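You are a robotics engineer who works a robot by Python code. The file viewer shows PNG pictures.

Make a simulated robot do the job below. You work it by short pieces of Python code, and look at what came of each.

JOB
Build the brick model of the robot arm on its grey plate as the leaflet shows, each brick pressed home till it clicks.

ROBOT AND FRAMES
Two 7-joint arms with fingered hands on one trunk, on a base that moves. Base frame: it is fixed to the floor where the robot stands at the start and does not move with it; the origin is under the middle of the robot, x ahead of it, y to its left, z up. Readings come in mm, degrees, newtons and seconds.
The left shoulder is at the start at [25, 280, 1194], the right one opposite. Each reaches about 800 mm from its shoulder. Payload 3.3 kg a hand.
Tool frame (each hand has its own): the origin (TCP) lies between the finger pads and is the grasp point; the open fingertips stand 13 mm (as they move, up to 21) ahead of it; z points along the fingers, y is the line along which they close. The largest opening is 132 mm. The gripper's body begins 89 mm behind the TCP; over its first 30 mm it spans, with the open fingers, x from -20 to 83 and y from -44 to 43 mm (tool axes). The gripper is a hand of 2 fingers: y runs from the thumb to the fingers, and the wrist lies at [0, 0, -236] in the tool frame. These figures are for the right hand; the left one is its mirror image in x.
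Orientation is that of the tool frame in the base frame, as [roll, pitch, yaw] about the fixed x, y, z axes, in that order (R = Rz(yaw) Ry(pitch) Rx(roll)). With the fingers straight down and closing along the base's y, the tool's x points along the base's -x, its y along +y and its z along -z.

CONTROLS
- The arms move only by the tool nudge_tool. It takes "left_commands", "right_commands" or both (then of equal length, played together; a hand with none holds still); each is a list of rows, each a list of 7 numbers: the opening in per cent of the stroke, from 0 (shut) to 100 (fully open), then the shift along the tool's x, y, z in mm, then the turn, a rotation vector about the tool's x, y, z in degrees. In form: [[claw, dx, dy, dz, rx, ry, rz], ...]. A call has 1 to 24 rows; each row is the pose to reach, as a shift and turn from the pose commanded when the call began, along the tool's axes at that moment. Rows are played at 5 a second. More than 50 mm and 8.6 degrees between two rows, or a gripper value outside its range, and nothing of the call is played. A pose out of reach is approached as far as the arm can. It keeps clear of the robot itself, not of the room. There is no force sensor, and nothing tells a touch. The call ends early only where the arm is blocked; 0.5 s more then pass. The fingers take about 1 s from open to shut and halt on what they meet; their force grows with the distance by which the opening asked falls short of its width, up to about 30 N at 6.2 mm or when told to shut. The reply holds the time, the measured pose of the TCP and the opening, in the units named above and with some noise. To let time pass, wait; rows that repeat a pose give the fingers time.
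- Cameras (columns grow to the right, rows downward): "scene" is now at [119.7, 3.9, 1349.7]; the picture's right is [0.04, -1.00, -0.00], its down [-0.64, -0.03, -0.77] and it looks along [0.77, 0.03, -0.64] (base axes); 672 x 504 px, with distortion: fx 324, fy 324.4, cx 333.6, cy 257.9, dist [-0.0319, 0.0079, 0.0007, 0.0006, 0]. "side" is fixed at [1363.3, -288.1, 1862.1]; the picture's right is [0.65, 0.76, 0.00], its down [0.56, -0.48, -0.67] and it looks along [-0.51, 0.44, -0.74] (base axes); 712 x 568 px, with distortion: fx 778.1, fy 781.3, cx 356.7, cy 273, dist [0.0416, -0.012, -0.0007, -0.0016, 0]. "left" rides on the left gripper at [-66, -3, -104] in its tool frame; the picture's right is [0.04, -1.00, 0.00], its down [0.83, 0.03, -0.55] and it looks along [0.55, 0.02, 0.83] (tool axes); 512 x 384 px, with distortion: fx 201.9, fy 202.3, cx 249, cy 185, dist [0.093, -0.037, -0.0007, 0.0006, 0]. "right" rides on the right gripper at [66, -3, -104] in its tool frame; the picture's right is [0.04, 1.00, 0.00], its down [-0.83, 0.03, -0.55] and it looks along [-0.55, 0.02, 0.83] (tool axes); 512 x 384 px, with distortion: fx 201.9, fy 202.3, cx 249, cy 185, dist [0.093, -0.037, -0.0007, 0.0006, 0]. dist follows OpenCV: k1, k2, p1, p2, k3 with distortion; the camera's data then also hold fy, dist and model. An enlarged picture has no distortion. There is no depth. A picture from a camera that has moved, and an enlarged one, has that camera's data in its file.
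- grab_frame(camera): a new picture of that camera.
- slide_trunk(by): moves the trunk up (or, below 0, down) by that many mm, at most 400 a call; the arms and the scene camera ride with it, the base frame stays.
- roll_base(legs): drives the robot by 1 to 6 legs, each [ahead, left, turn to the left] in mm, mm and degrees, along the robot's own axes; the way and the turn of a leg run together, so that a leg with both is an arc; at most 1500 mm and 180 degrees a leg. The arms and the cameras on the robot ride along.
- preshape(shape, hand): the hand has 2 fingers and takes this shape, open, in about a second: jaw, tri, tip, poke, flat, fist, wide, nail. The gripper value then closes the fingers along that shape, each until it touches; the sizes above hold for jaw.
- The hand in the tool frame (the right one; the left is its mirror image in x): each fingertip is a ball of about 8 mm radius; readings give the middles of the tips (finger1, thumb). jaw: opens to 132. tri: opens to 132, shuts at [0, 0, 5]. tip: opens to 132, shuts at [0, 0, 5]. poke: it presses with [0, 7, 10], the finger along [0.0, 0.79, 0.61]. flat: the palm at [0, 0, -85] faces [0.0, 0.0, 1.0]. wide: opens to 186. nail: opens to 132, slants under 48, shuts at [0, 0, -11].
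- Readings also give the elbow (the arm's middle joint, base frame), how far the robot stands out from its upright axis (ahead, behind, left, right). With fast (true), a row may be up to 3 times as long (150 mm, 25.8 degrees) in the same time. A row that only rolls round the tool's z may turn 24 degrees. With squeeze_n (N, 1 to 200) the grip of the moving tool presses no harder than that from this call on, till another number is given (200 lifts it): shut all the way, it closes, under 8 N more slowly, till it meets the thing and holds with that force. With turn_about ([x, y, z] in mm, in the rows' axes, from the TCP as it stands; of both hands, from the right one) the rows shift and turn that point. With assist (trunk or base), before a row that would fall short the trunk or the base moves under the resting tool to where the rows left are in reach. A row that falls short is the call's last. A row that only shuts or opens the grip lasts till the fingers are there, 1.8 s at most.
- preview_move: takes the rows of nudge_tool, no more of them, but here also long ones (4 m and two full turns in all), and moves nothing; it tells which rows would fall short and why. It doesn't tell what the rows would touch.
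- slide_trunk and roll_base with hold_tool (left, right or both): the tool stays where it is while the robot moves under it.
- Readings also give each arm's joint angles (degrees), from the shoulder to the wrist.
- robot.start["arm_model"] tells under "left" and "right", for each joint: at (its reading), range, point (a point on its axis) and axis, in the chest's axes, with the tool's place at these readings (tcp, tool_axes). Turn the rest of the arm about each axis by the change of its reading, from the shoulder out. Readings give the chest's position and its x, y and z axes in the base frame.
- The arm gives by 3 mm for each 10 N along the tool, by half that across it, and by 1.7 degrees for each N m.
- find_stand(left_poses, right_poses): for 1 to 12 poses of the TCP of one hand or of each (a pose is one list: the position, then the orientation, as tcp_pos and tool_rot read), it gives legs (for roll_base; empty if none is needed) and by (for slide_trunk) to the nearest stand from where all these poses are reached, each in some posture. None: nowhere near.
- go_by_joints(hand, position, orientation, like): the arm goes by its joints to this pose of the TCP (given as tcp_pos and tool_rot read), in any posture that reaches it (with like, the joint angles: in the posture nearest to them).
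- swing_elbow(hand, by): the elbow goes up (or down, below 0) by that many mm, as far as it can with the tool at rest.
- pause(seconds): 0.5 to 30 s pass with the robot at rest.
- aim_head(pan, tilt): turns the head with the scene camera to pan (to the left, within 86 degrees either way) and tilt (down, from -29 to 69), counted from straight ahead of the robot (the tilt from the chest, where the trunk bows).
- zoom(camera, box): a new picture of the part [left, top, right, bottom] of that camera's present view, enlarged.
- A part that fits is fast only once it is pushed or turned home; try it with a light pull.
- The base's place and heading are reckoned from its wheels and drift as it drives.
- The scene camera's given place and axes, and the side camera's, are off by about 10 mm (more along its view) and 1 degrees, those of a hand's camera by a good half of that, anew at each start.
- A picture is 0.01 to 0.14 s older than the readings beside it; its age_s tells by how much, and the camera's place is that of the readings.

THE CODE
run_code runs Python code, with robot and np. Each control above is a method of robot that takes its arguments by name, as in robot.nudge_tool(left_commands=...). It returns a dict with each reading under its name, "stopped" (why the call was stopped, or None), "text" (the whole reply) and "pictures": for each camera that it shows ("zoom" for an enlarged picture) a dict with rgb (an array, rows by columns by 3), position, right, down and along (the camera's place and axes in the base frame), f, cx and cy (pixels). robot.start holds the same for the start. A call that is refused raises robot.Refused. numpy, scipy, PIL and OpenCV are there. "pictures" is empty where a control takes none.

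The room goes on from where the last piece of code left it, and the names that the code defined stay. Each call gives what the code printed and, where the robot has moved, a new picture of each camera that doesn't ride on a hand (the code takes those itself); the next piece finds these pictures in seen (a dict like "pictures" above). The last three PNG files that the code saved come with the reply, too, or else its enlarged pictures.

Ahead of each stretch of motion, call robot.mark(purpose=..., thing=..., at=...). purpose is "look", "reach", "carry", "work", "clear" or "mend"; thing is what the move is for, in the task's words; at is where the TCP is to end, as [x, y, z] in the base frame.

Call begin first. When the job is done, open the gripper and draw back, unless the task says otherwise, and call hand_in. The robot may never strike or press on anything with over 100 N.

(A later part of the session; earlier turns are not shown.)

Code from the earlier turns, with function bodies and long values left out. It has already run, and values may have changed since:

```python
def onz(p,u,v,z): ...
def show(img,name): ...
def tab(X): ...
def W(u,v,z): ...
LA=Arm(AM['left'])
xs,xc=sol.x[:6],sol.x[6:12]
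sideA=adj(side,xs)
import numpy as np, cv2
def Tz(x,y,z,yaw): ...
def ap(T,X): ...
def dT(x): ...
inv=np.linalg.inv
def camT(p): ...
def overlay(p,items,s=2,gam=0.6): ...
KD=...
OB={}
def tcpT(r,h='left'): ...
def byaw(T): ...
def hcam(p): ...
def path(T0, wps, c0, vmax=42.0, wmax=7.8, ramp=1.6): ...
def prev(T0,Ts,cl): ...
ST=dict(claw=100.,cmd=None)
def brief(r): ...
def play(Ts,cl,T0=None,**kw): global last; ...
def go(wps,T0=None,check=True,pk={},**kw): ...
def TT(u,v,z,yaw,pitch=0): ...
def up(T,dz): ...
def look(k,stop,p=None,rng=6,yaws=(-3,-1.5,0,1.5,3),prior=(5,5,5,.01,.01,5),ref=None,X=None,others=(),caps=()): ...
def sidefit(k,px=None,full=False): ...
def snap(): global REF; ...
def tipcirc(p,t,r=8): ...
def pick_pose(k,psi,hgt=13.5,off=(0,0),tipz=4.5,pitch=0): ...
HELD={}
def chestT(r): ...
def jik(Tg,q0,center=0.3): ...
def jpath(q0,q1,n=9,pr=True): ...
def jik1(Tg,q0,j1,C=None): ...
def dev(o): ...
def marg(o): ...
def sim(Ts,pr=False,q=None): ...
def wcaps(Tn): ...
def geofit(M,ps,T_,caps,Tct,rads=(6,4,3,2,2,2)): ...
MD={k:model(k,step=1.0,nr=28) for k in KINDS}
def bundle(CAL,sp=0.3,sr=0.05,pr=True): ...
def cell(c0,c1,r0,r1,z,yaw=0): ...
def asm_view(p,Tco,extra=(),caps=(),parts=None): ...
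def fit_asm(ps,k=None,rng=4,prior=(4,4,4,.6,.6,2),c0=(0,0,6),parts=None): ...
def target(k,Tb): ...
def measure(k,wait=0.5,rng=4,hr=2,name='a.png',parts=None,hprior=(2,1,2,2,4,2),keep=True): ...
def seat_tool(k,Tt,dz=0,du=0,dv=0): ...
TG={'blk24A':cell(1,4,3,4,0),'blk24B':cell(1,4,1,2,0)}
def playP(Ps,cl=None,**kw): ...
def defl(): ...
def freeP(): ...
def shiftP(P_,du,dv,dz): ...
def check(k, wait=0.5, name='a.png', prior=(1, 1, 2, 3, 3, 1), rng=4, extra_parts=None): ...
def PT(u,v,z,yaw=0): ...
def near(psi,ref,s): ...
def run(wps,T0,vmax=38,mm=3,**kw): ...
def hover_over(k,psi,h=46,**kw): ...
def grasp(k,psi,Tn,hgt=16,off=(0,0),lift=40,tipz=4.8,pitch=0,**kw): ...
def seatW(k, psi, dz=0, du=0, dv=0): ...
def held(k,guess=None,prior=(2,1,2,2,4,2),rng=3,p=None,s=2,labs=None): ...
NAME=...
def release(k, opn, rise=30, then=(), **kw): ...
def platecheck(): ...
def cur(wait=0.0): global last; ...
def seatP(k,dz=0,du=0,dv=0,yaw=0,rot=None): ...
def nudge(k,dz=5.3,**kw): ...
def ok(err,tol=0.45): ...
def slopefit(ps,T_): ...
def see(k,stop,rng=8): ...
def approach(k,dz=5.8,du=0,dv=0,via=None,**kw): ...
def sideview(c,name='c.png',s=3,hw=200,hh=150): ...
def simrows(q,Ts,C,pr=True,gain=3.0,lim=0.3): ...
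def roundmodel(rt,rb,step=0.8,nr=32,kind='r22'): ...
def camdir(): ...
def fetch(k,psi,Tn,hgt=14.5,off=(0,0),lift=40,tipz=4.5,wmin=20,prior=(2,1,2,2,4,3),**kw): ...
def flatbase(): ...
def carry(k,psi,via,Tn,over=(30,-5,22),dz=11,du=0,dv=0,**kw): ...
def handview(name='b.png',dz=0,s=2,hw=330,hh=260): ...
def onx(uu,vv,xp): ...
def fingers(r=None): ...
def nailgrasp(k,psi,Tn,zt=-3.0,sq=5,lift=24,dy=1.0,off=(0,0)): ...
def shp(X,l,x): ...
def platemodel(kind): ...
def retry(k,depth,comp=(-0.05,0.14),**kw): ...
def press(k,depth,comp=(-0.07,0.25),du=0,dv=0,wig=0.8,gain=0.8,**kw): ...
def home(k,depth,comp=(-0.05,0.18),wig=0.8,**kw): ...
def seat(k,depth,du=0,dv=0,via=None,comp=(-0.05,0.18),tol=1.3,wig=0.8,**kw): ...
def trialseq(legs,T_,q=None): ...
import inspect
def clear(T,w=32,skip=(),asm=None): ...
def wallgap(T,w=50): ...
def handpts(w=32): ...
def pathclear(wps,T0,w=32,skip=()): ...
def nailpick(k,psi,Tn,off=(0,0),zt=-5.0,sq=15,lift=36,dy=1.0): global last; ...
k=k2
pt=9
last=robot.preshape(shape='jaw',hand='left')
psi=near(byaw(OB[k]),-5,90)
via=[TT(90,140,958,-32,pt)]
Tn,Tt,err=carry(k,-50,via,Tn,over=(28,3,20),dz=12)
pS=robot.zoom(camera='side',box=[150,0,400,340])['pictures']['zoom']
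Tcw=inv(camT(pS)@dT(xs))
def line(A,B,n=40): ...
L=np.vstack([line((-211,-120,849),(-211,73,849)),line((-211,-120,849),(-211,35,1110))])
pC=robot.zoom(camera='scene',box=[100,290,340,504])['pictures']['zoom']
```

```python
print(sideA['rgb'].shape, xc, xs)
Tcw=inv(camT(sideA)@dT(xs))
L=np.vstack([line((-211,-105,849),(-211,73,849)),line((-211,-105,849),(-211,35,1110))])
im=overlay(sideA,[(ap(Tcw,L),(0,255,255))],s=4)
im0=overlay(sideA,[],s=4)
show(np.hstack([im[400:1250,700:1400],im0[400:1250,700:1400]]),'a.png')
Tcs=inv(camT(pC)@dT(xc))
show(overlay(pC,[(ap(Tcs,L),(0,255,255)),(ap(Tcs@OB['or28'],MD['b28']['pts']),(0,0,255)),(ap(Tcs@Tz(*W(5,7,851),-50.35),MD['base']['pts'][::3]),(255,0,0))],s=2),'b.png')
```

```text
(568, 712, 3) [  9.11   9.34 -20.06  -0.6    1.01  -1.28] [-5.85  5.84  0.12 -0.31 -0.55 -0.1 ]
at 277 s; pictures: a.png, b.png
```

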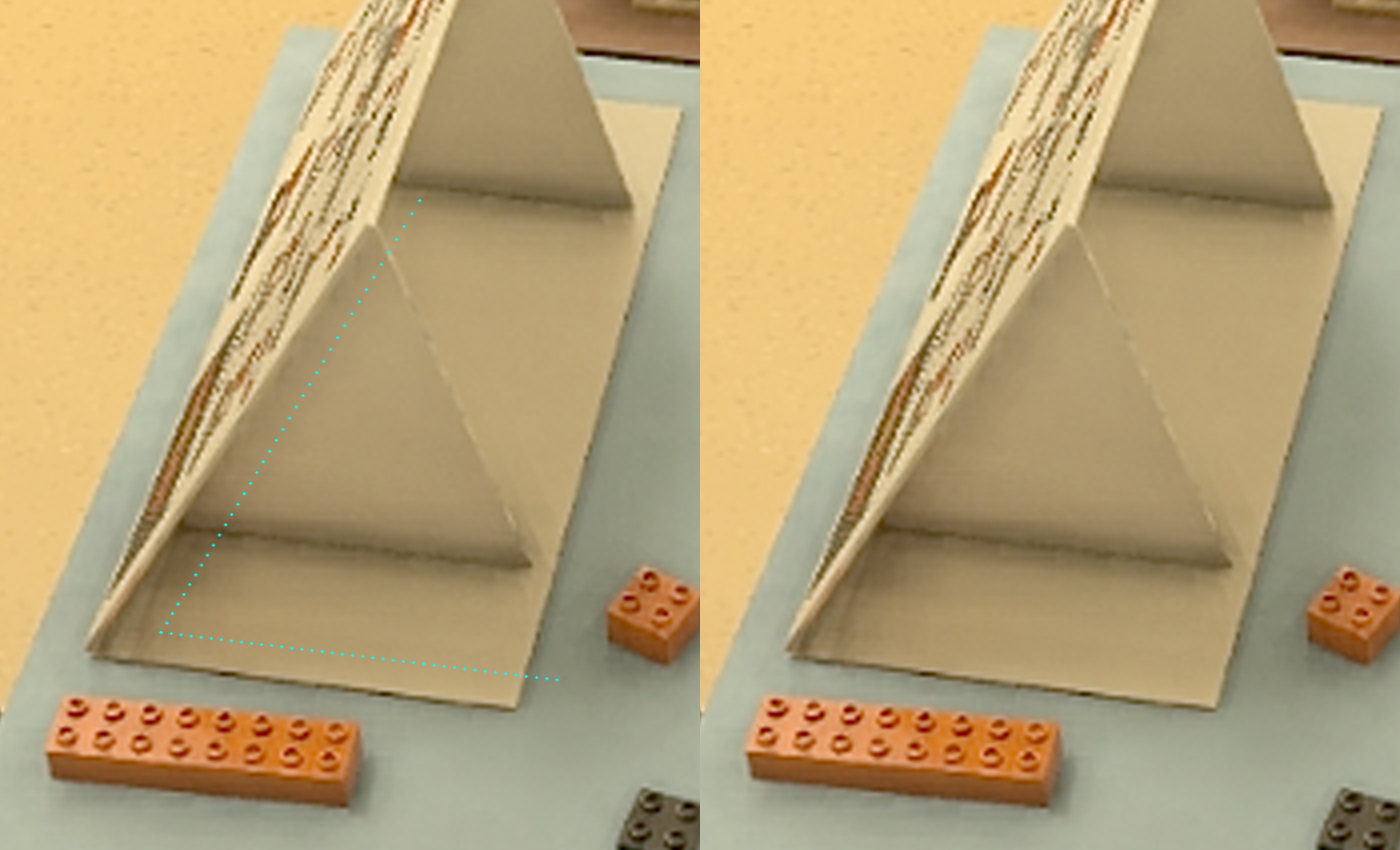

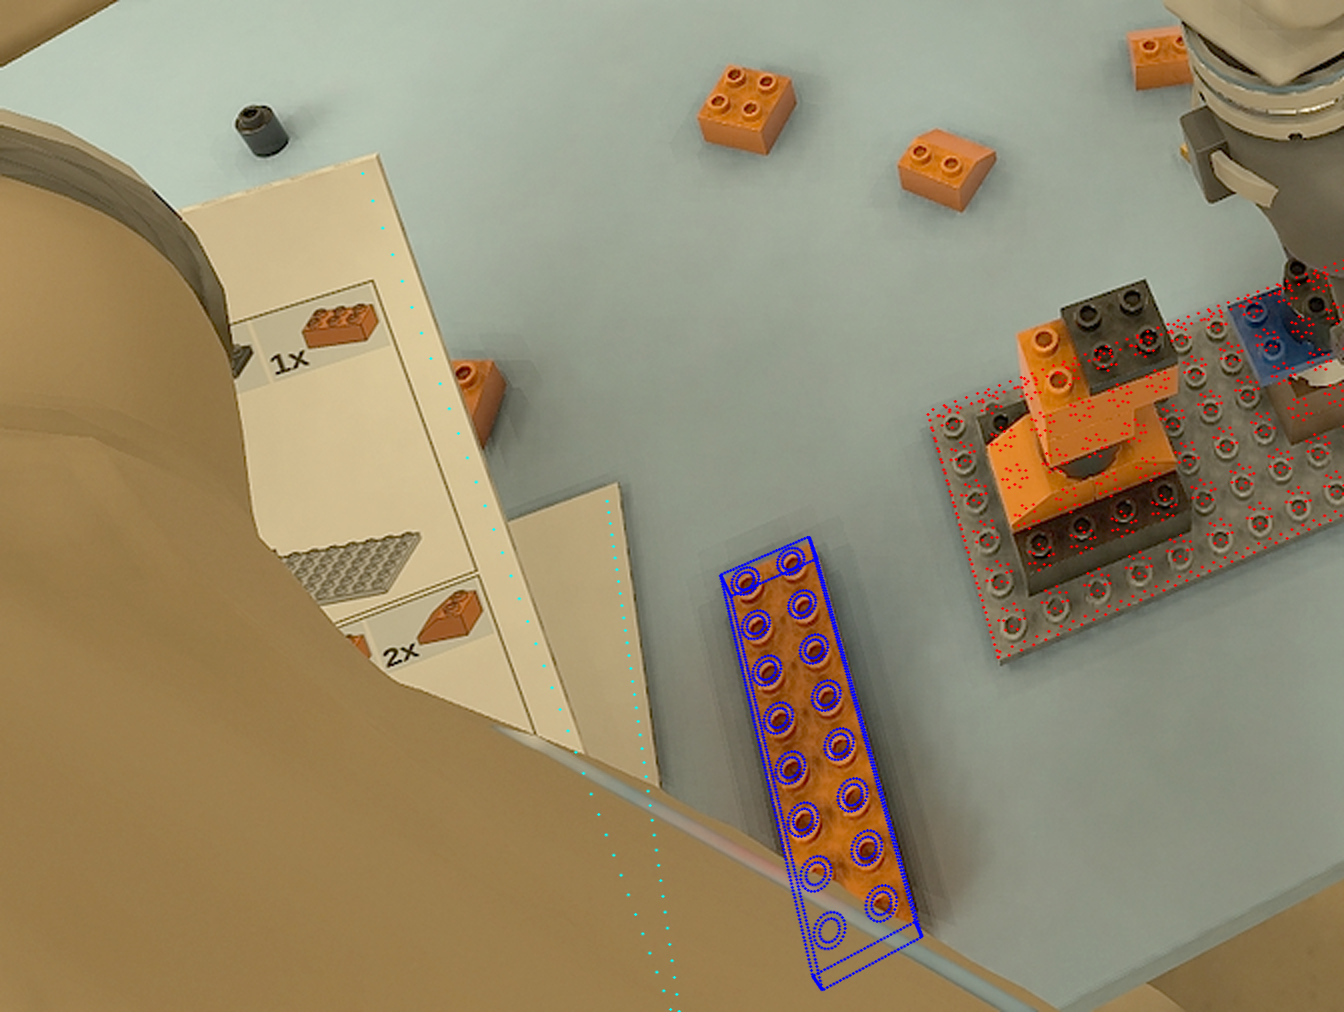

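```python
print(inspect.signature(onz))
ff=onz(sideA,197.0-0.4,263.75-0.4,850); bf=onz(sideA,303.75-0.4,277-0.4,850); print('front foot',tab(ff),'back foot',tab(bf))
for z in (1090,1100,1110,1120): print(z,tab(onz(sideA,268-0.4,155.5-0.4,z)))
print('beam corners top',[tab(onz(sideA,(700+x)/4-0.4,(400+y)/4-0.4,849+19.2)).round(0) for x,y in((60,697),(46,748),(349,776),(361,723))])
Tc=camT(pC)@dT(xc)
def rayz(p,Tc,x,y,z):
    d=Tc[:3,:3]@np.array([(x-p['cx'])/p['f'],(y-p['cy'])/p['f'],1]); return Tc[:3,3]+d*(z-Tc[2,3])/d[2]
print('scene back foot',tab(rayz(pC,Tc,619/2,484/2,850)),'beam far corners',tab(rayz(pC,Tc,812/2,544/2,870)),tab(rayz(pC,Tc,725/2,578/2,870)))
for z in (1090,1100,1110,1120): print(z,tab(rayz(pC,Tc,378/2,154/2,z)))
print(LA.rng, last['chest_position'] if 'chest_position' in last else [kk for kk in last if 'chest' in kk])
```

```text
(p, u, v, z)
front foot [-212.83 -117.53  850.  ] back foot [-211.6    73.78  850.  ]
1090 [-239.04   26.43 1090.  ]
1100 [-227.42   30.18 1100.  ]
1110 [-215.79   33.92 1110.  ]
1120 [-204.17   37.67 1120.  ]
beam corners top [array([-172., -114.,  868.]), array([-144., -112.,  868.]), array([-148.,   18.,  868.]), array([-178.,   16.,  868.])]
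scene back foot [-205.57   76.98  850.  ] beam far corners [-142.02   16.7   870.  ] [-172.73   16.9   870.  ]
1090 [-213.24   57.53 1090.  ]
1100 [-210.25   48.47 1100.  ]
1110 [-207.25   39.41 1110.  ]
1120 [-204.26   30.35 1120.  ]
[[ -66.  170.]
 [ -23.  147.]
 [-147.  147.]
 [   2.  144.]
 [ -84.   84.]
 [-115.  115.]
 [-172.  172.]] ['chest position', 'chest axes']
at 277 s; pictures: none, as the robot has not moved
```

```python
OB['or28']=Tz(*W(-159.5,-46,850.8),42.5)
Tn=snap(); print('chest',last['chest position'])
def pagegap(T,w=32,H=None):
    H=handpts(w) if H is None else H; X=np.array([tab(x) for x in ap(T,H[:,:3])])
    a=np.array([-117.5,850]); b=np.array([36,1114]); d=b-a; t=np.clip(((X[:,1:]-a)@d)/(d@d),0,1); e=np.linalg.norm(X[:,1:]-(a+t[:,None]*d),axis=1)
    return round(float((np.hypot(e,np.maximum(X[:,0]+210,0))-H[:,3]).min()),1)
k2='or28'
def dn(Ts,d): return [up(T,-d) for T in Ts]
for d in(72,110,150):
  for psi_,pt_,off,pp,w in((-47.5,0,0,40,128),(-47.5,-8,0,40,128),(-47.5,-15,0,40,128),(42.5,-25,0,130,40),(42.5,-30,0,130,40)):
    Tg=pick_pose(k2,psi_,13,(off,0),4.5,pt_); HELD[k2]=inv(Tg)@OB[k2]; S=seatW(k2,pp)
    print('raise',d,'psi',psi_,'pitch',pt_,'page gap',pagegap(Tg,w),pagegap(up(Tg,46),w),'tower',clear(Tg,w)[0])
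    trialseq([[up(Tn,20)]+dn([TT(-40,-20,1030,(psi_-50)/2,pt_/2),up(Tg,120),up(Tg,46)],d),dn([Tg],d),dn([up(Tg,135),up(S,30),S],d)],Tn)
```

```text
chest [358.9, -81.0, 1260.1]
raise 72 psi -47.5 pitch 0 page gap 5.4 18.2 tower (31.6, 'or23')
   [  93.    5. -147.  144.  -46.  -38.  -86.] (array([36., 23.,  0.,  0., 14., 77., 58.]), np.float64(15.0), np.float64(1247.0)) 11
   [  82.   11. -145.  138.  -51.  -46.  -92.] (array([79., 29.,  0.,  0., 33., 69., 80.]), np.float64(6.8), np.float64(1190.0)) 3
   [ 115.   15. -139.  124.  -43.   -0.  -22.] (array([43., 24.,  0.,  0., 30., 70., 83.]), np.float64(15.0), np.float64(1196.0)) 18
raise 72 psi -47.5 pitch -8 page gap 25.1 34.6 tower (25.1, 'or23')
   [  97.    5. -146.  142.  -43.  -27.  -88.] (array([38., 23.,  0.,  0., 14., 88., 58.]), np.float64(15.0), np.float64(1268.0)) 11
   [  86.    9. -145.  133.  -47.  -30.  -96.] (array([75., 29.,  1.,  4., 37., 85., 76.]), np.float64(0.0), np.float64(1212.0)) 3
   [ 111.   27. -134.  121.  -44.    4.  -32.] (array([45., 23.,  0.,  0., 31., 85., 78.]), np.float64(15.0), np.float64(1218.0)) 18
raise 72 psi -47.5 pitch -15 page gap 42.4 49.8 tower (23.3, 'or23')
   [  99.    4. -146.  136.  -41.  -14.  -92.] (array([ 42.,  23.,   0.,   0.,  13., 101.,  58.]), np.float64(11.0), np.float64(1279.0)) 11
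   [  88.    7. -145.  128.  -45.  -17.  -98.] (array([73., 28.,  1.,  9., 39., 98., 74.]), np.float64(0.0), np.float64(1223.0)) 3
   [ 108.   34. -132.  118.  -43.    9.  -40.] (array([46., 23.,  0.,  0., 31., 98., 75.]), np.float64(11.6), np.float64(1229.0)) 18
raise 72 psi 42.5 pitch -25 page gap 7.5 -0.9 tower (18.3, 'slopeB')
   [  89.   57. -141.  137.  -33.  -16.  -57.] (array([47., 46.,  0.,  0., 13., 99., 58.]), np.float64(15.0), np.float64(1232.0)) 17
   [  76.   56. -135.  128.  -30.  -17.  -64.] (array([ 84.,  79.,   8.,   8.,  51.,  98., 108.]), np.float64(0.0), np.float64(1193.0)) 3
   [ 110.   28. -145.  142.  -33.  -44.   61.] (array([ 52.,  49.,   0.,   0.,  38.,  71., 109.]), np.float64(15.0), np.float64(1198.0)) 18
raise 72 psi 42.5 pitch -30 page gap 21.3 6.3 tower (15.9, 'slopeB')
   [  88.   61. -140.  134.  -32.   -8.  -63.] (array([52., 46.,  0.,  0., 13., 98., 58.]), np.float64(8.2), np.float64(1229.0)) 18
   [  75.   59. -134.  125.  -28.   -8.  -69.] (array([ 86.,  82.,   9.,  12.,  52., 106., 103.]), np.float64(0.0), np.float64(1193.0)) 3
   [ 106.   34. -147.  144.  -25.  -52.   49.] (array([ 54.,  57.,   0.,   0.,  40.,  63., 104.]), np.float64(15.0), np.float64(1198.0)) 18
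raise 110 psi -47.5 pitch 0 page gap 5.4 18.2 tower (31.6, 'or23')
   [  83.   10. -146.  140.  -51.  -45.  -90.] (array([51., 26.,  0.,  0., 15., 70., 58.]), np.float64(15.0), np.float64(1199.0)) 11
   [  73.   18. -142.  129.  -50.  -47. -105.] (array([89., 35.,  3.,  6., 32., 68., 67.]), np.float64(0.0), np.float64(1151.0)) 3
   [ 105.   18. -135.  119.  -48.   -6.  -26.] (array([54., 26.,  0.,  0., 23., 68., 70.]), np.float64(15.0), np.float64(1155.0)) 18
raise 110 psi -47.5 pitch -8 page gap 25.1 34.6 tower (25.1, 'or23')
   [  88.    8. -146.  135.  -45.  -30.  -94.] (array([54., 25.,  0.,  0., 15., 85., 58.]), np.float64(14.9), np.float64(1223.0)) 11
   [  78.   13. -143.  125.  -47.  -32. -104.] (array([84., 32.,  2., 11., 37., 83., 68.]), np.float64(0.0), np.float64(1173.0)) 3
   [ 102.   27. -131.  117.  -47.   -1.  -36.] (array([55., 25.,  0.,  0., 25., 83., 70.]), np.float64(15.0), np.float64(1178.0)) 18
raise 110 psi -47.5 pitch -15 page gap 42.4 49.8 tower (23.3, 'or23')
   [  78.   19. -126.  128.  -66.  -19. -100.] (array([64., 41., 21.,  1., 15., 96., 58.]), np.float64(0.1), np.float64(1181.0)) 11
   [  70.   20. -127.  118.  -64.  -23. -109.] (array([94., 42., 20., 18., 18., 92., 63.]), np.float64(0.0), np.float64(1144.0)) 3
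   [  93.   37. -119.  113.  -53.    3.  -47.] (array([69., 40., 20.,  0., 11., 93., 65.]), np.float64(0.1), np.float64(1149.0)) 18
raise 110 psi 42.5 pitch -25 page gap 7.5 -0.9 tower (18.3, 'slopeB')
   [  80.   55. -139.  130.  -28.  -17.  -63.] (array([64., 46.,  0.,  0., 14., 98., 58.]), np.float64(2.4), np.float64(1204.0)) 17
   [  68.   53. -133.  120.  -26.  -16.  -69.] (array([ 93.,  76.,  10.,  16.,  56.,  98., 103.]), np.float64(0.0), np.float64(1167.0)) 3
   [  97.   34. -139.  137.  -34.  -48.   51.] (array([ 64.,  55.,   0.,   0.,  37.,  67., 104.]), np.float64(7.2), np.float64(1173.0)) 18
raise 110 psi 42.5 pitch -30 page gap 21.3 6.3 tower (15.9, 'slopeB')
   [  68.   63. -122.  126.  -36.   -9.  -69.] (array([ 63.,  46.,  25.,   3.,  14., 104.,  58.]), np.float64(0.1), np.float64(1184.0)) 18
   [  60.   58. -121.  116.  -31.   -8.  -75.] (array([104.,  81.,  25.,  20.,  49., 106.,  97.]), np.float64(0.0), np.float64(1157.0)) 3
   [  92.   41. -140.  138.  -22.  -55.   34.] (array([68., 61.,  0.,  0., 34., 60., 98.]), np.float64(3.4), np.float64(1163.0)) 18
raise 150 psi -47.5 pitch 0 page gap 5.4 18.2 tower (31.6, 'or23')
   [  76.   15. -144.  131.  -48.  -47. -102.] (array([65., 28.,  0.,  0., 16., 68., 58.]), np.float64(13.0), np.float64(1162.0)) 11
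   [  66.   22. -140.  120.  -43.  -47. -118.] (array([97., 40.,  4., 16., 36., 68., 54.]), np.float64(0.0), np.float64(1122.0)) 3
   [  94.   20. -129.  113.  -53.  -11.  -31.] (array([67., 28.,  0.,  0., 19., 67., 56.]), np.float64(15.0), np.float64(1125.0)) 18
raise 150 psi -47.5 pitch -8 page gap 25.1 34.6 tower (25.1, 'or23')
   [  70.   22. -128.  125.  -64.  -34. -106.] (array([65., 41., 19.,  1., 15., 81., 58.]), np.float64(0.1), np.float64(1142.0)) 11
   [  62.   24. -127.  114.  -58.  -36. -118.] (array([102.,  46.,  20.,  21.,  21.,  79.,  54.]), np.float64(0.0), np.float64(1110.0)) 3
   [  85.   32. -116.  110.  -58.   -8.  -45.] (array([80., 42., 21.,  0.,  8., 79., 56.]), np.float64(0.1), np.float64(1114.0)) 18
raise 150 psi -47.5 pitch -15 page gap 42.4 49.8 tower (23.3, 'or23')
   [  72.   19. -127.  120.  -64.  -22. -108.] (array([65., 42., 19.,  8., 16., 93., 58.]), np.float64(0.1), np.float64(1150.0)) 11
   [  64.   20. -127.  108.  -60.  -24. -118.] (array([100.,  42.,  20.,  27.,  20.,  91.,  54.]), np.float64(0.0), np.float64(1116.0)) 3
   [  81.   38. -110.  106.  -57.   -2.  -54.] (array([83., 43., 21.,  7., 10., 91., 56.]), np.float64(0.1), np.float64(1121.0)) 18
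raise 150 psi 42.5 pitch -25 page gap 7.5 -0.9 tower (18.3, 'slopeB')
   [  61.   57. -121.  121.  -34.  -17.  -70.] (array([64., 45., 26.,  6., 15., 98., 58.]), np.float64(0.0), np.float64(1158.0)) 17
   [  54.   53. -121.  111.  -28.  -15.  -75.] (array([110.,  76.,  26.,  25.,  52.,  98.,  97.]), np.float64(0.0), np.float64(1130.0)) 3
   [  71.   46. -113.  129.  -42.  -51.   33.] (array([93., 69., 27.,  5., 34., 64., 98.]), np.float64(0.0), np.float64(1136.0)) 18
raise 150 psi 42.5 pitch -30 page gap 21.3 6.3 tower (15.9, 'slopeB')
   [  61.   59. -121.  117.  -31.   -8.  -74.] (array([ 64.,  45.,  26.,  10.,  15., 106.,  58.]), np.float64(0.1), np.float64(1160.0)) 18
   [  54.   54. -120.  107.  -26.   -6.  -79.] (array([111.,  77.,  26.,  29.,  54., 107.,  93.]), np.float64(0.0), np.float64(1132.0)) 3
   [  63.   53. -113.  131.  -23.  -55.   12.] (array([97., 75., 27.,  6., 39., 59., 94.]), np.float64(0.1), np.float64(1138.0)) 18
at 277 s; pictures: none, as the robot has not moved
```

```python
k2='or22C'; ps=near(byaw(OB[k2]),3,90)
# the two loose orange 2x2 bricks are alike: the nearer one goes on the right tower
TG['or22B'],TG['or22C']=TG['or22C'],TG['or22B']; print(TG['or22C'][:3,3],TG['or22B'][:3,3])
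H=hover_over(k2,ps,46,hgt=14.5)
via=[TT(42,85,972,-38,5),TT(-60,195,945,-10,0)]
print(pathclear([up(Tn,26)]+via+[H],Tn,w=50,skip=('blue','white')))
Tg=pick_pose(k2,ps,14.5,(0,0),4.5,0); HELD[k2]=inv(Tg)@OB[k2]
trialseq([[up(Tn,26)]+via+[H],[Tg],dn([up(Tg,135),TT(0,130,1005,-30),seatW(k2,-50,28,0,20),seatW(k2,-50)],135)],Tn)
print([kk for kk in robot.start]); print(robot.start['text'][:1500])
```

```text
[48.   0.  89.6] [-16.   0. 128.]
(37.8, 'brownB')
   [ 112.   74. -126.  112.  -73.   -1. -119.] (array([ 57.,  49.,  21.,  21.,  11., 109.,  53.]), np.float64(0.0), np.float64(1279.0)) 11
   [ 102.   72. -126.  108.  -64.   -5. -121.] (array([ 60.,  73.,  20.,  32.,  12., 110.,  51.]), np.float64(0.0), np.float64(1263.0)) 3
   [  87.   19. -118.   99.  -62.   -8. -130.] (array([ 69.,  42.,  22.,  34.,  19., 107.,  41.]), np.float64(0.0), np.float64(1228.0)) 10
['stopped', 'text', 'clock', 'left_tcp_pos', 'left_tool_rot', 'left_grip_width', 'left_shape', 'left_fingertips', 'left_joint angles', 'left_elbow', 'right_tcp_pos', 'right_tool_rot', 'right_grip_width', 'right_shape', 'right_fingertips', 'right_joint angles', 'right_elbow', 'trunk travel left (down, up)', 'robot x, y, heading', 'stands out', 'chest position', 'chest axes', 'head pan, tilt', 'pictures', 'arm_model']
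clock: 0.0
left_tcp_pos: [377.6, 158.3, 1120.7]
left_tool_rot: [-179.9, 0.0, -180.0]
left_grip_width: 131.9
left_shape: jaw
left_fingertips: [[0.4, 73.3, 5.0], [0.5, -74.5, 4.8]]
left_joint angles: [140.8, 12.1, -112.6, 90.2, -80.8, 47.7, -107.8]
left_elbow: [222.5, 312.8, 1406.3]
right_tcp_pos: [358.6, -194.0, 1121.8]
right_tool_rot: [180.0, 0.0, 180.0]
right_grip_width: 131.7
right_shape: jaw
right_fingertips: [[0.4, 73.5, 5.2], [0.2, -73.8, 4.8]]
right_joint angles: [141.6, 20.2, -109.9, 98.5, -83.7, 45.6, 72.4]
right_elbow: [214.3, -358.5, 1401.6]
trunk travel left (down, up): [-475.0, 286.0]
robot x, y, heading: [0.1, -0.1, -0.2]
stands out: [469.0, 280.0, 381.0, 421.0]
chest position: [11.0, 0.4, 1193.3]
chest axes: [[0.9996, 0.0, -0.0295], [0.0, 1.0, 0.0002], [0.0295, -0.0002, 0.9996]]
head pan, tilt: [2.4, 39.7]
at 277 s; pictures: none, as the robot has not moved
```

```python
r=release(k,34,rise=24,then=[(TT(46,55,970,-43,6),36)])
k=k2; psi=ps
robot.mark(purpose="reach",thing=NAME[KD[k]],at=[float(x) for x in pick_pose(k,psi,14.5)[:3,3]])
r=run([(TT(-55,185,945,-12,1),38),(H,38)],ST['cmd'])
Tn=see(k,'or22C_hover')
```

```text
release plan [ 60.  49.  34.  20.  15. 106.  54.] None
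8 rows; t279.6 tab [ 46.15  52.41 969.2 ] yaw -43.2 w 46.3 tips [[-0.5, 31.0, 5.2], [0.1, -32.3, 4.7]] q [ 109   33 -111  120  -70    2 -117] elb [-130.  184. 1330.]  err [ 0.22 -2.59  0.78  0.02 -0.1   0.2 ]
plan 9 rows, margins [ 58.  58.  21.  25.  10. 111.  54.] res 0.1 elbow 1278.0 end [ 111.   74. -126.  113.  -74.   -1. -118.] None
9 rows; t281.9 tab [-129.3   231.12  913.  ] yaw 3.7 w 49.7 tips [[-0.2, 33.2, 5.0], [-0.2, -33.4, 5.3]] q [ 107   75 -121  113  -74   -2 -118] elb [-323.  233. 1276.]  err [ 3.51 -0.85  1.39  0.2   0.3  -0.17]
pose err [ 1.72 -0.3  -0.5   0.41  0.18 -0.14]
or22C at [-127.99  233.87  851.06] yaw 3.42 moved [-0.51 -0.27  1.67] med 0.31 inl 0.69
at 282 s; pictures: scene, side, c.png
```

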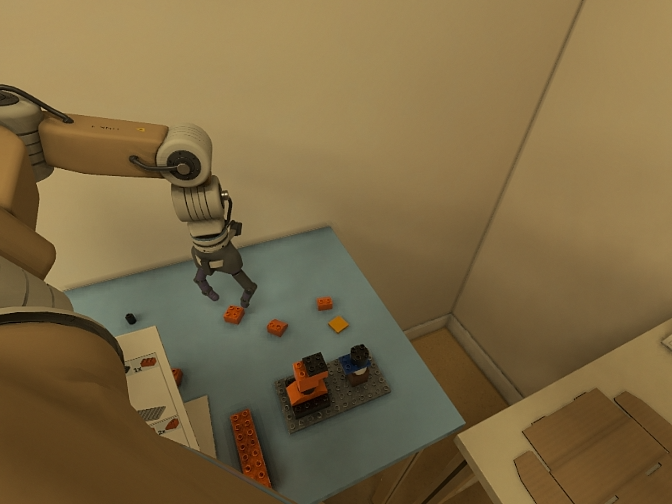

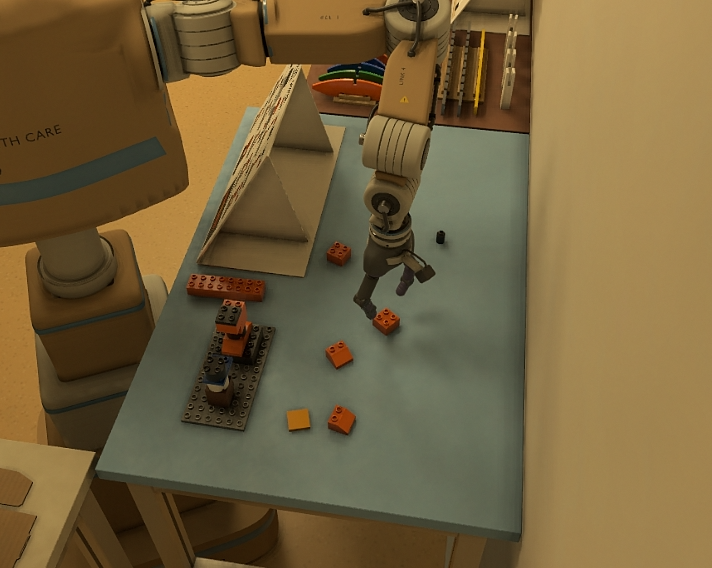

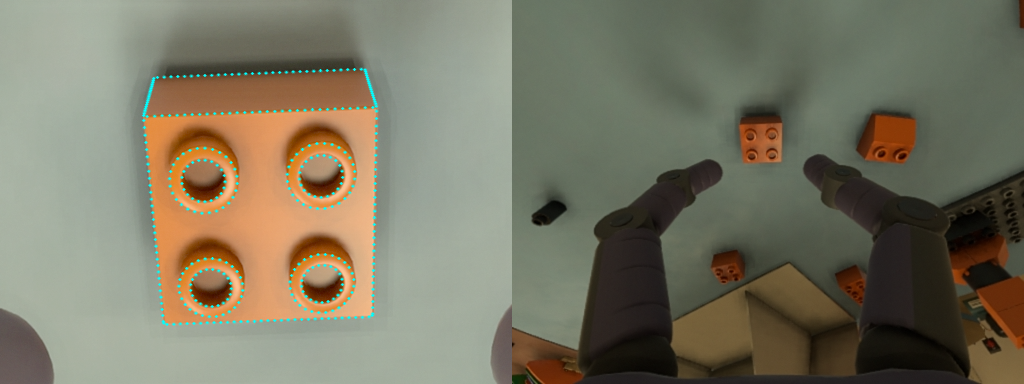

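```python
for d in(120,150):
    print('raise',d)
    q,T_=trialseq([dn([up(Tn,d-30),TT(0,130,1005,-30),TT(53,7,990,-50)],d)],Tn)
    for nm,X,psi_,z in(('slopeC',(-52,171),-6.3,870),('slopeD',(64,194),28,870),('slopeD',(64,194),-62,870),('yellow',(70,130),58.5,846),('yellow',(70,130),-31.5,846),('or22B',(-264,131),18.5,870),('blk11',(-333,305),60,868)):
        print(' ',nm,psi_,end='')
        mid=[TT(-135,205,944,0.6*psi_)] if X[0]<-200 else [TT(30,100,990,(psi_-50)/2)]
        Ts,cl=path(T_,[(t,0) for t in dn(mid+[TT(*X,916,psi_),TT(*X,z,psi_)],d)],0,vmax=38); o=sim(Ts,q=q); print(o[-1,:7].round(),marg(o))
```

```text
raise 120
   [  93.   19. -115.  105.  -66.   -4. -125.] (array([ 65.,  42.,  25.,  32.,  12., 111.,  45.]), np.float64(0.0), np.float64(1259.0)) 11
  slopeC -6.3[  76.   47. -121.   91.  -48.  -11. -122.] (array([ 77.,  44.,  26.,  39.,  18., 104.,  47.]), np.float64(0.1), np.float64(1191.0))
  slopeD 28[  74.   25. -117.   54.  -54.    6.  -97.] (array([ 77.,  44.,  30.,  37.,  17., 109.,  49.]), np.float64(0.0), np.float64(1170.0))
  slopeD -62[  81.   22. -139.   59.  -39.   16. -172.] (array([75., 44.,  8., 38., 18., 99.,  0.]), np.float64(0.1), np.float64(1195.0))
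  yellow 58.5[  70.   22. -113.   59.  -54.   -2.  -59.] (array([ 77.,  44.,  32.,  38.,  16., 110.,  49.]), np.float64(0.1), np.float64(1151.0))
  yellow -31.5[  73.   20. -122.   61.  -49.    2. -144.] (array([ 76.,  43.,  25.,  37.,  18., 110.,  28.]), np.float64(0.1), np.float64(1162.0))
  or22B 18.5[  64.   80. -130.  119.  -27.  -31. -119.] (array([78., 44., 16., 15., 18., 83., 49.]), np.float64(0.0), np.float64(1212.0))
  blk11 60[  69.   86. -132.   82.  -27.    5.  -99.] (array([ 78.,  43.,  15.,  31.,  18., 102.,  49.]), np.float64(0.1), np.float64(1228.0))
raise 150
   [  88.   19. -116.  101.  -64.   -7. -128.] (array([ 65.,  42.,  24.,  32.,  12., 108.,  42.]), np.float64(0.1), np.float64(1237.0)) 11
  slopeC -6.3[  71.   44. -121.   85.  -44.  -11. -125.] (array([ 81.,  43.,  26.,  43.,  20., 104.,  44.]), np.float64(0.1), np.float64(1170.0))
  slopeD 28[  69.   21. -117.   43.  -51.    9. -100.] (array([ 82.,  43.,  30.,  41.,  20., 106.,  46.]), np.float64(0.1), np.float64(1145.0))
  slopeD -62[  76.   18. -141.   51.  -35.   19. -172.] (array([79., 41.,  6., 41., 21., 96.,  0.]), np.float64(0.1), np.float64(1168.0))
  yellow 58.5[  65.   18. -112.   49.  -52.   -1.  -65.] (array([ 82.,  41.,  31.,  41.,  18., 107.,  46.]), np.float64(0.1), np.float64(1126.0))
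  yellow -31.5[  68.   16. -124.   52.  -46.    5. -146.] (array([ 80.,  39.,  23.,  41.,  20., 108.,  26.]), np.float64(0.1), np.float64(1138.0))
  or22B 18.5[  56.   75. -128.  113.  -21.  -30. -120.] (array([82., 44., 18., 21., 20., 83., 46.]), np.float64(0.0), np.float64(1192.0))
  blk11 60[  58.   80. -128.   76.  -19.    7.  -95.] (array([ 82.,  43.,  18.,  36.,  20., 100.,  46.]), np.float64(0.1), np.float64(1206.0))
at 282 s; pictures: none, as the robot has not moved
```

```python
psi=near(byaw(OB[k]),3,90)
Tn=fetch(k,psi,Tn,hgt=14.5,lift=5)
OB['base']=Tz(*W(4.8,7.2,851),-50.35)
robot.mark(purpose="carry",thing=NAME[KD[k]],at=[float(x) for x in seatW(k,-50)[:3,3]])
last=robot.slide_trunk(by=148); print(last['stopped'],tab(tcpT(last)[:3,3]),last['chest position'],last['left_grip_width'])
Tn=cur(0)
via=[TT(-10,125,1008,-32)]
print(pathclear(via+[seatW(k,-50,26,-2,20),seatW(k,-50,12)],Tn,w=32))
Tn,Tt,err=carry(k,-50,via,Tn,over=(26,-2,20),dz=12)
```

```text
grasp plan [ 64.  72.  25.  31.  10. 109.  51.] None
7 rows; t285.7 tab [-126.56  232.47  873.  ] yaw 3.2 w 27.6 tips [[0.0, 23.2, 4.7], [0.3, -17.8, 3.9]] q [ 100   72 -122  110  -67   -6 -120] elb [-313.  238. 1263.]  err [ 0.26 -1.98  2.06 -0.3  -0.1   0.22]
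held or22C shift [-1.45  2.09  2.79 -1.09  0.44  0.14] sd [0.06 0.02 0.1  0.19 0.11 0.12] med 0.28 inl 0.78 top in tool [ 1.45  2.09 -2.99]
None [-126.21  232.43 1021.2 ] [357.5, -77.0, 1407.0] 27.6
(12.2, 'roundB')
plan 11 rows, margins [92. 43. 45. 35.  2. 99. 35.] res 0.1 elbow 1332.0 end [  76.   20. -102.   96.  -75.  -16. -134.] None
Traceback (most recent call last):
  File "code122", line 9, in <module>
    Tn,Tt,err=carry(k,-50,via,Tn,over=(26,-2,20),dz=12)
              ~~~~~^^^^^^^^^^^^^^^^^^^^^^^^^^^^^^^^^^^^
  File "code71", line 9, in carry
    run([(t,0) for t in via]+[(seatW(k,psi,*over),0),(seatW(k,psi,dz,du,dv),0)],Tn)
    ~~~^^^^^^^^^^^^^^^^^^^^^^^^^^^^^^^^^^^^^^^^^^^^^^^^^^^^^^^^^^^^^^^^^^^^^^^^^^^^
  File "code49", line 5, in run
    if s or m[0].min()<mm or m[1]>1: raise RuntimeError('plan not clean')
                                     ^^^^^^^^^^^^^^^^^^^^^^^^^^^^^^^^^^^^
RuntimeError: plan not clean
at 288 s; pictures: scene, side, b.png
```

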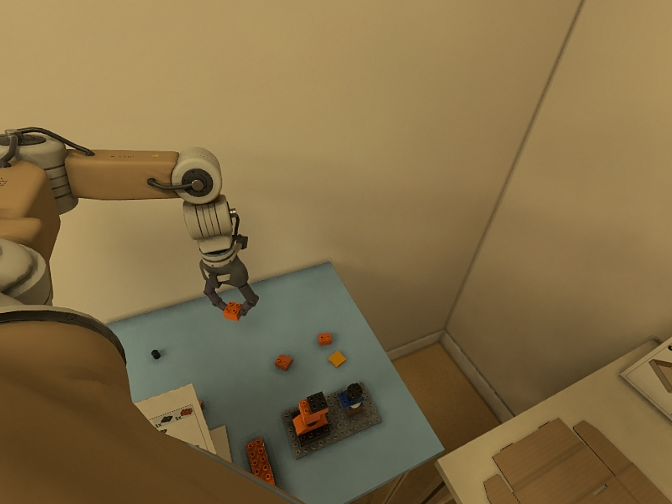

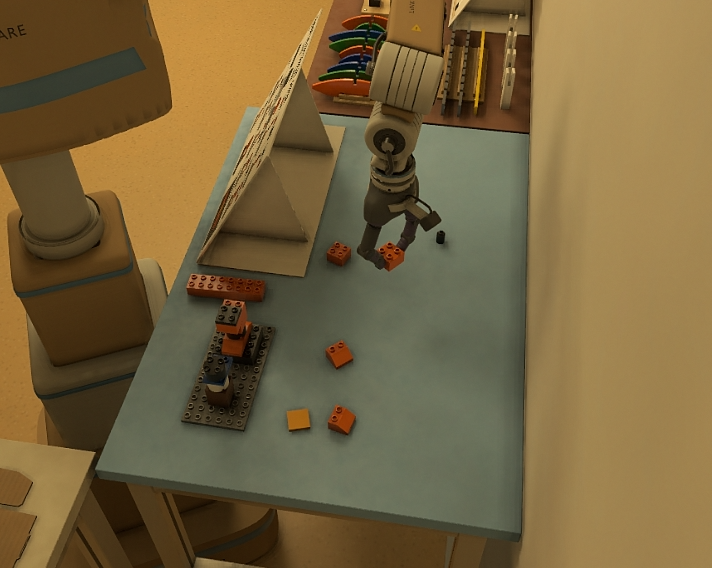

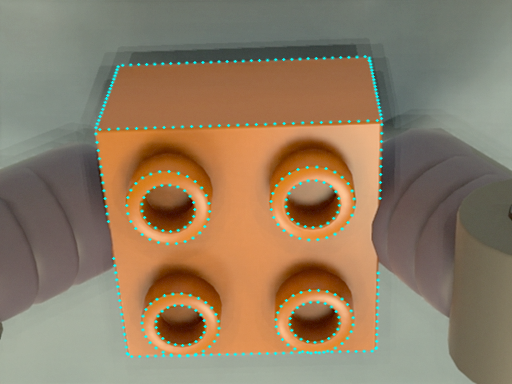

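```python
def carry(k,psi,via,Tn,over=(30,-5,22),dz=11,du=0,dv=0,mm=1,**kw):
    robot.mark(purpose="carry",thing=NAME.get(k,NAME[KD[k]]),at=[float(x) for x in seatW(k,psi)[:3,3]])
    run([(t,0) for t in via]+[(seatW(k,psi,*over),0),(seatW(k,psi,dz,du,dv),0)],Tn,mm=mm)
    return measure(k,rng=6,**kw)
via=[TT(-10,125,996,-32)]
print(pathclear(via+[seatW(k,-50,24,-2,20),seatW(k,-50,12)],Tn,w=32))
Tn,Tt,err=carry(k,-50,via,Tn,over=(24,-2,20),dz=12)
```

```text
(12.2, 'roundB')
plan 10 rows, margins [94. 43. 46. 36.  4. 99. 34.] res 0.1 elbow 1329.0 end [  75.   20. -101.   96.  -76.  -16. -134.] None
10 rows; t291.2 tab [ 54.96   2.88 969.4 ] yaw -50.4 w 27.4 tips [[0.0, 23.2, 4.7], [0.3, -17.8, 3.9]] q [  80   19 -108   97  -70  -14 -132] elb [ -72.  139. 1349.]  err [-0.77 -1.47 -0.64 -0.11 -0.16 -0.1 ]
held or22C shift [ 0.01 -0.17 -0.26  0.19 -0.05 -0.05] sd [0.06 0.02 0.11 0.2  0.11 0.12] med 0.28 inl 0.87 top in tool [ 1.44  1.92 -2.73]
asm shift [0.04 0.31 1.38 0.11 0.05 0.08] sd [0.05 0.06 0.09 0.04 0.03 0.03] med 0.24 inl 0.81 n 1933
>> or22C off seat (u,v,z,ru,rv,rz): [ 1.79 -0.47 12.16  0.12 -0.27 -0.02]
at 292 s; pictures: scene, side, a.png
```

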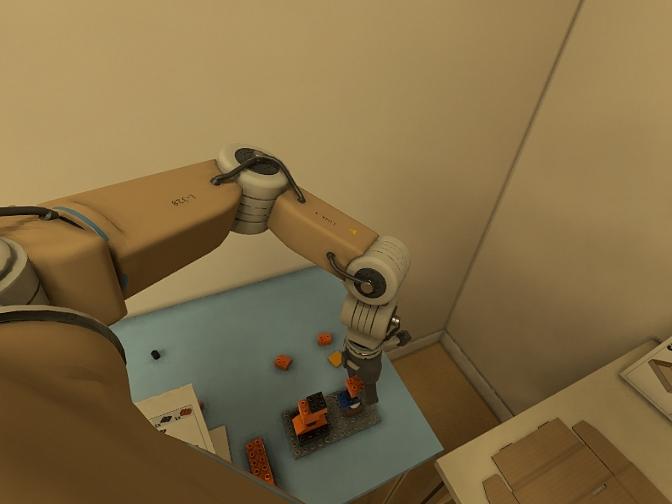

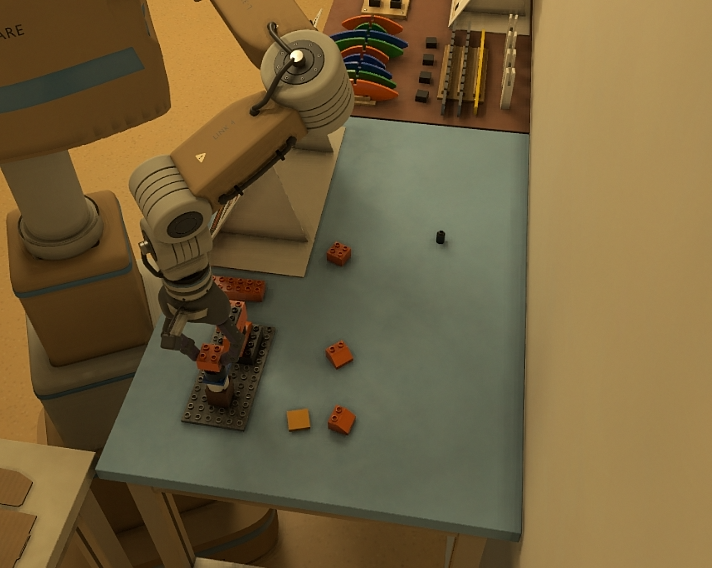

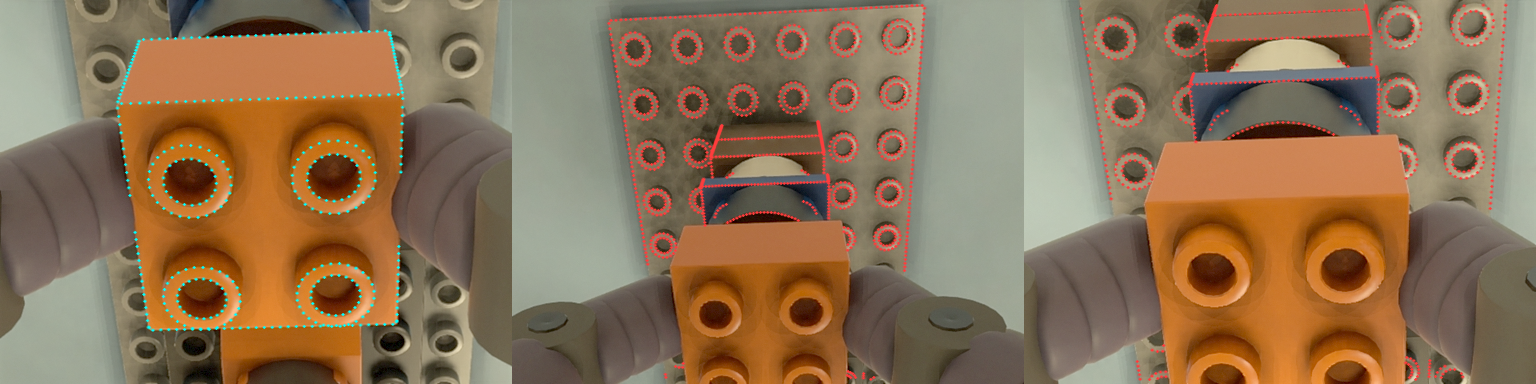

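```python
err=seat(k,8.5,comp=(-0.08,0.12))
sideview(TG[k][:3,3])
```

```text
2 rows; t292.5 tab [ 52.83   3.   962.3 ] yaw -50.4 w 27.4 tips [[0.0, 23.2, 4.7], [0.3, -17.8, 3.9]] q [  79   19 -109   97  -69  -14 -132] elb [ -72.  136. 1348.]  err [ 1.12 -1.84  1.88 -0.08  0.01  0.02]
held or22C shift [ 0.06 -0.05  0.14 -0.29 -0.04  0.07] sd [0.06 0.02 0.1  0.19 0.12 0.12] med 0.27 inl 0.85 top in tool [ 1.38  1.87 -2.88]
asm shift [ 0.01  0.91 -1.73  0.09  0.14  0.03] sd [0.04 0.06 0.09 0.04 0.03 0.03] med 0.23 inl 0.82 n 2031
>> or22C off seat (u,v,z,ru,rv,rz): [-0.42  0.15  5.79 -0.17 -0.32  0.06]
   tool minus command (u,v,z): [-0.24  0.29 -0.15] rot [ 0.   -0.01  0.01] plate [  4.57   8.64 850.81] -50.24
9 rows; t295.0 tab [ 54.28   3.46 954.6 ] yaw -50.4 w 27.7 tips [[0.0, 21.8, 4.6], [0.3, -17.8, 3.9]] q [  78   19 -109   95  -68  -15 -134] elb [ -73.  137. 1343.]  err [-1.07 -3.14 -6.6   0.02 -0.22  0.05]
held or22C shift [ 0.04 -0.25  1.13  0.23  0.96  0.17] sd [0.06 0.02 0.1  0.18 0.11 0.12] med 0.27 inl 0.87 top in tool [ 1.34  1.64 -4.01]
asm shift [ 0.84 -0.58  1.1  -0.07 -0.07  0.2 ] sd [0.04 0.06 0.08 0.04 0.03 0.02] med 0.23 inl 0.82 n 2006
>> or22C off seat (u,v,z,ru,rv,rz): [-0.24  0.02 -0.16  0.07  0.55  0.01]
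   tool minus command (u,v,z): [ 0.88 -0.71  7.2 ] rot [ 0.02 -0.09 -0.22] plate [  5.52   7.76 851.85] -50.04
at 295 s; pictures: scene, side, b.png, a.png, c.png
```

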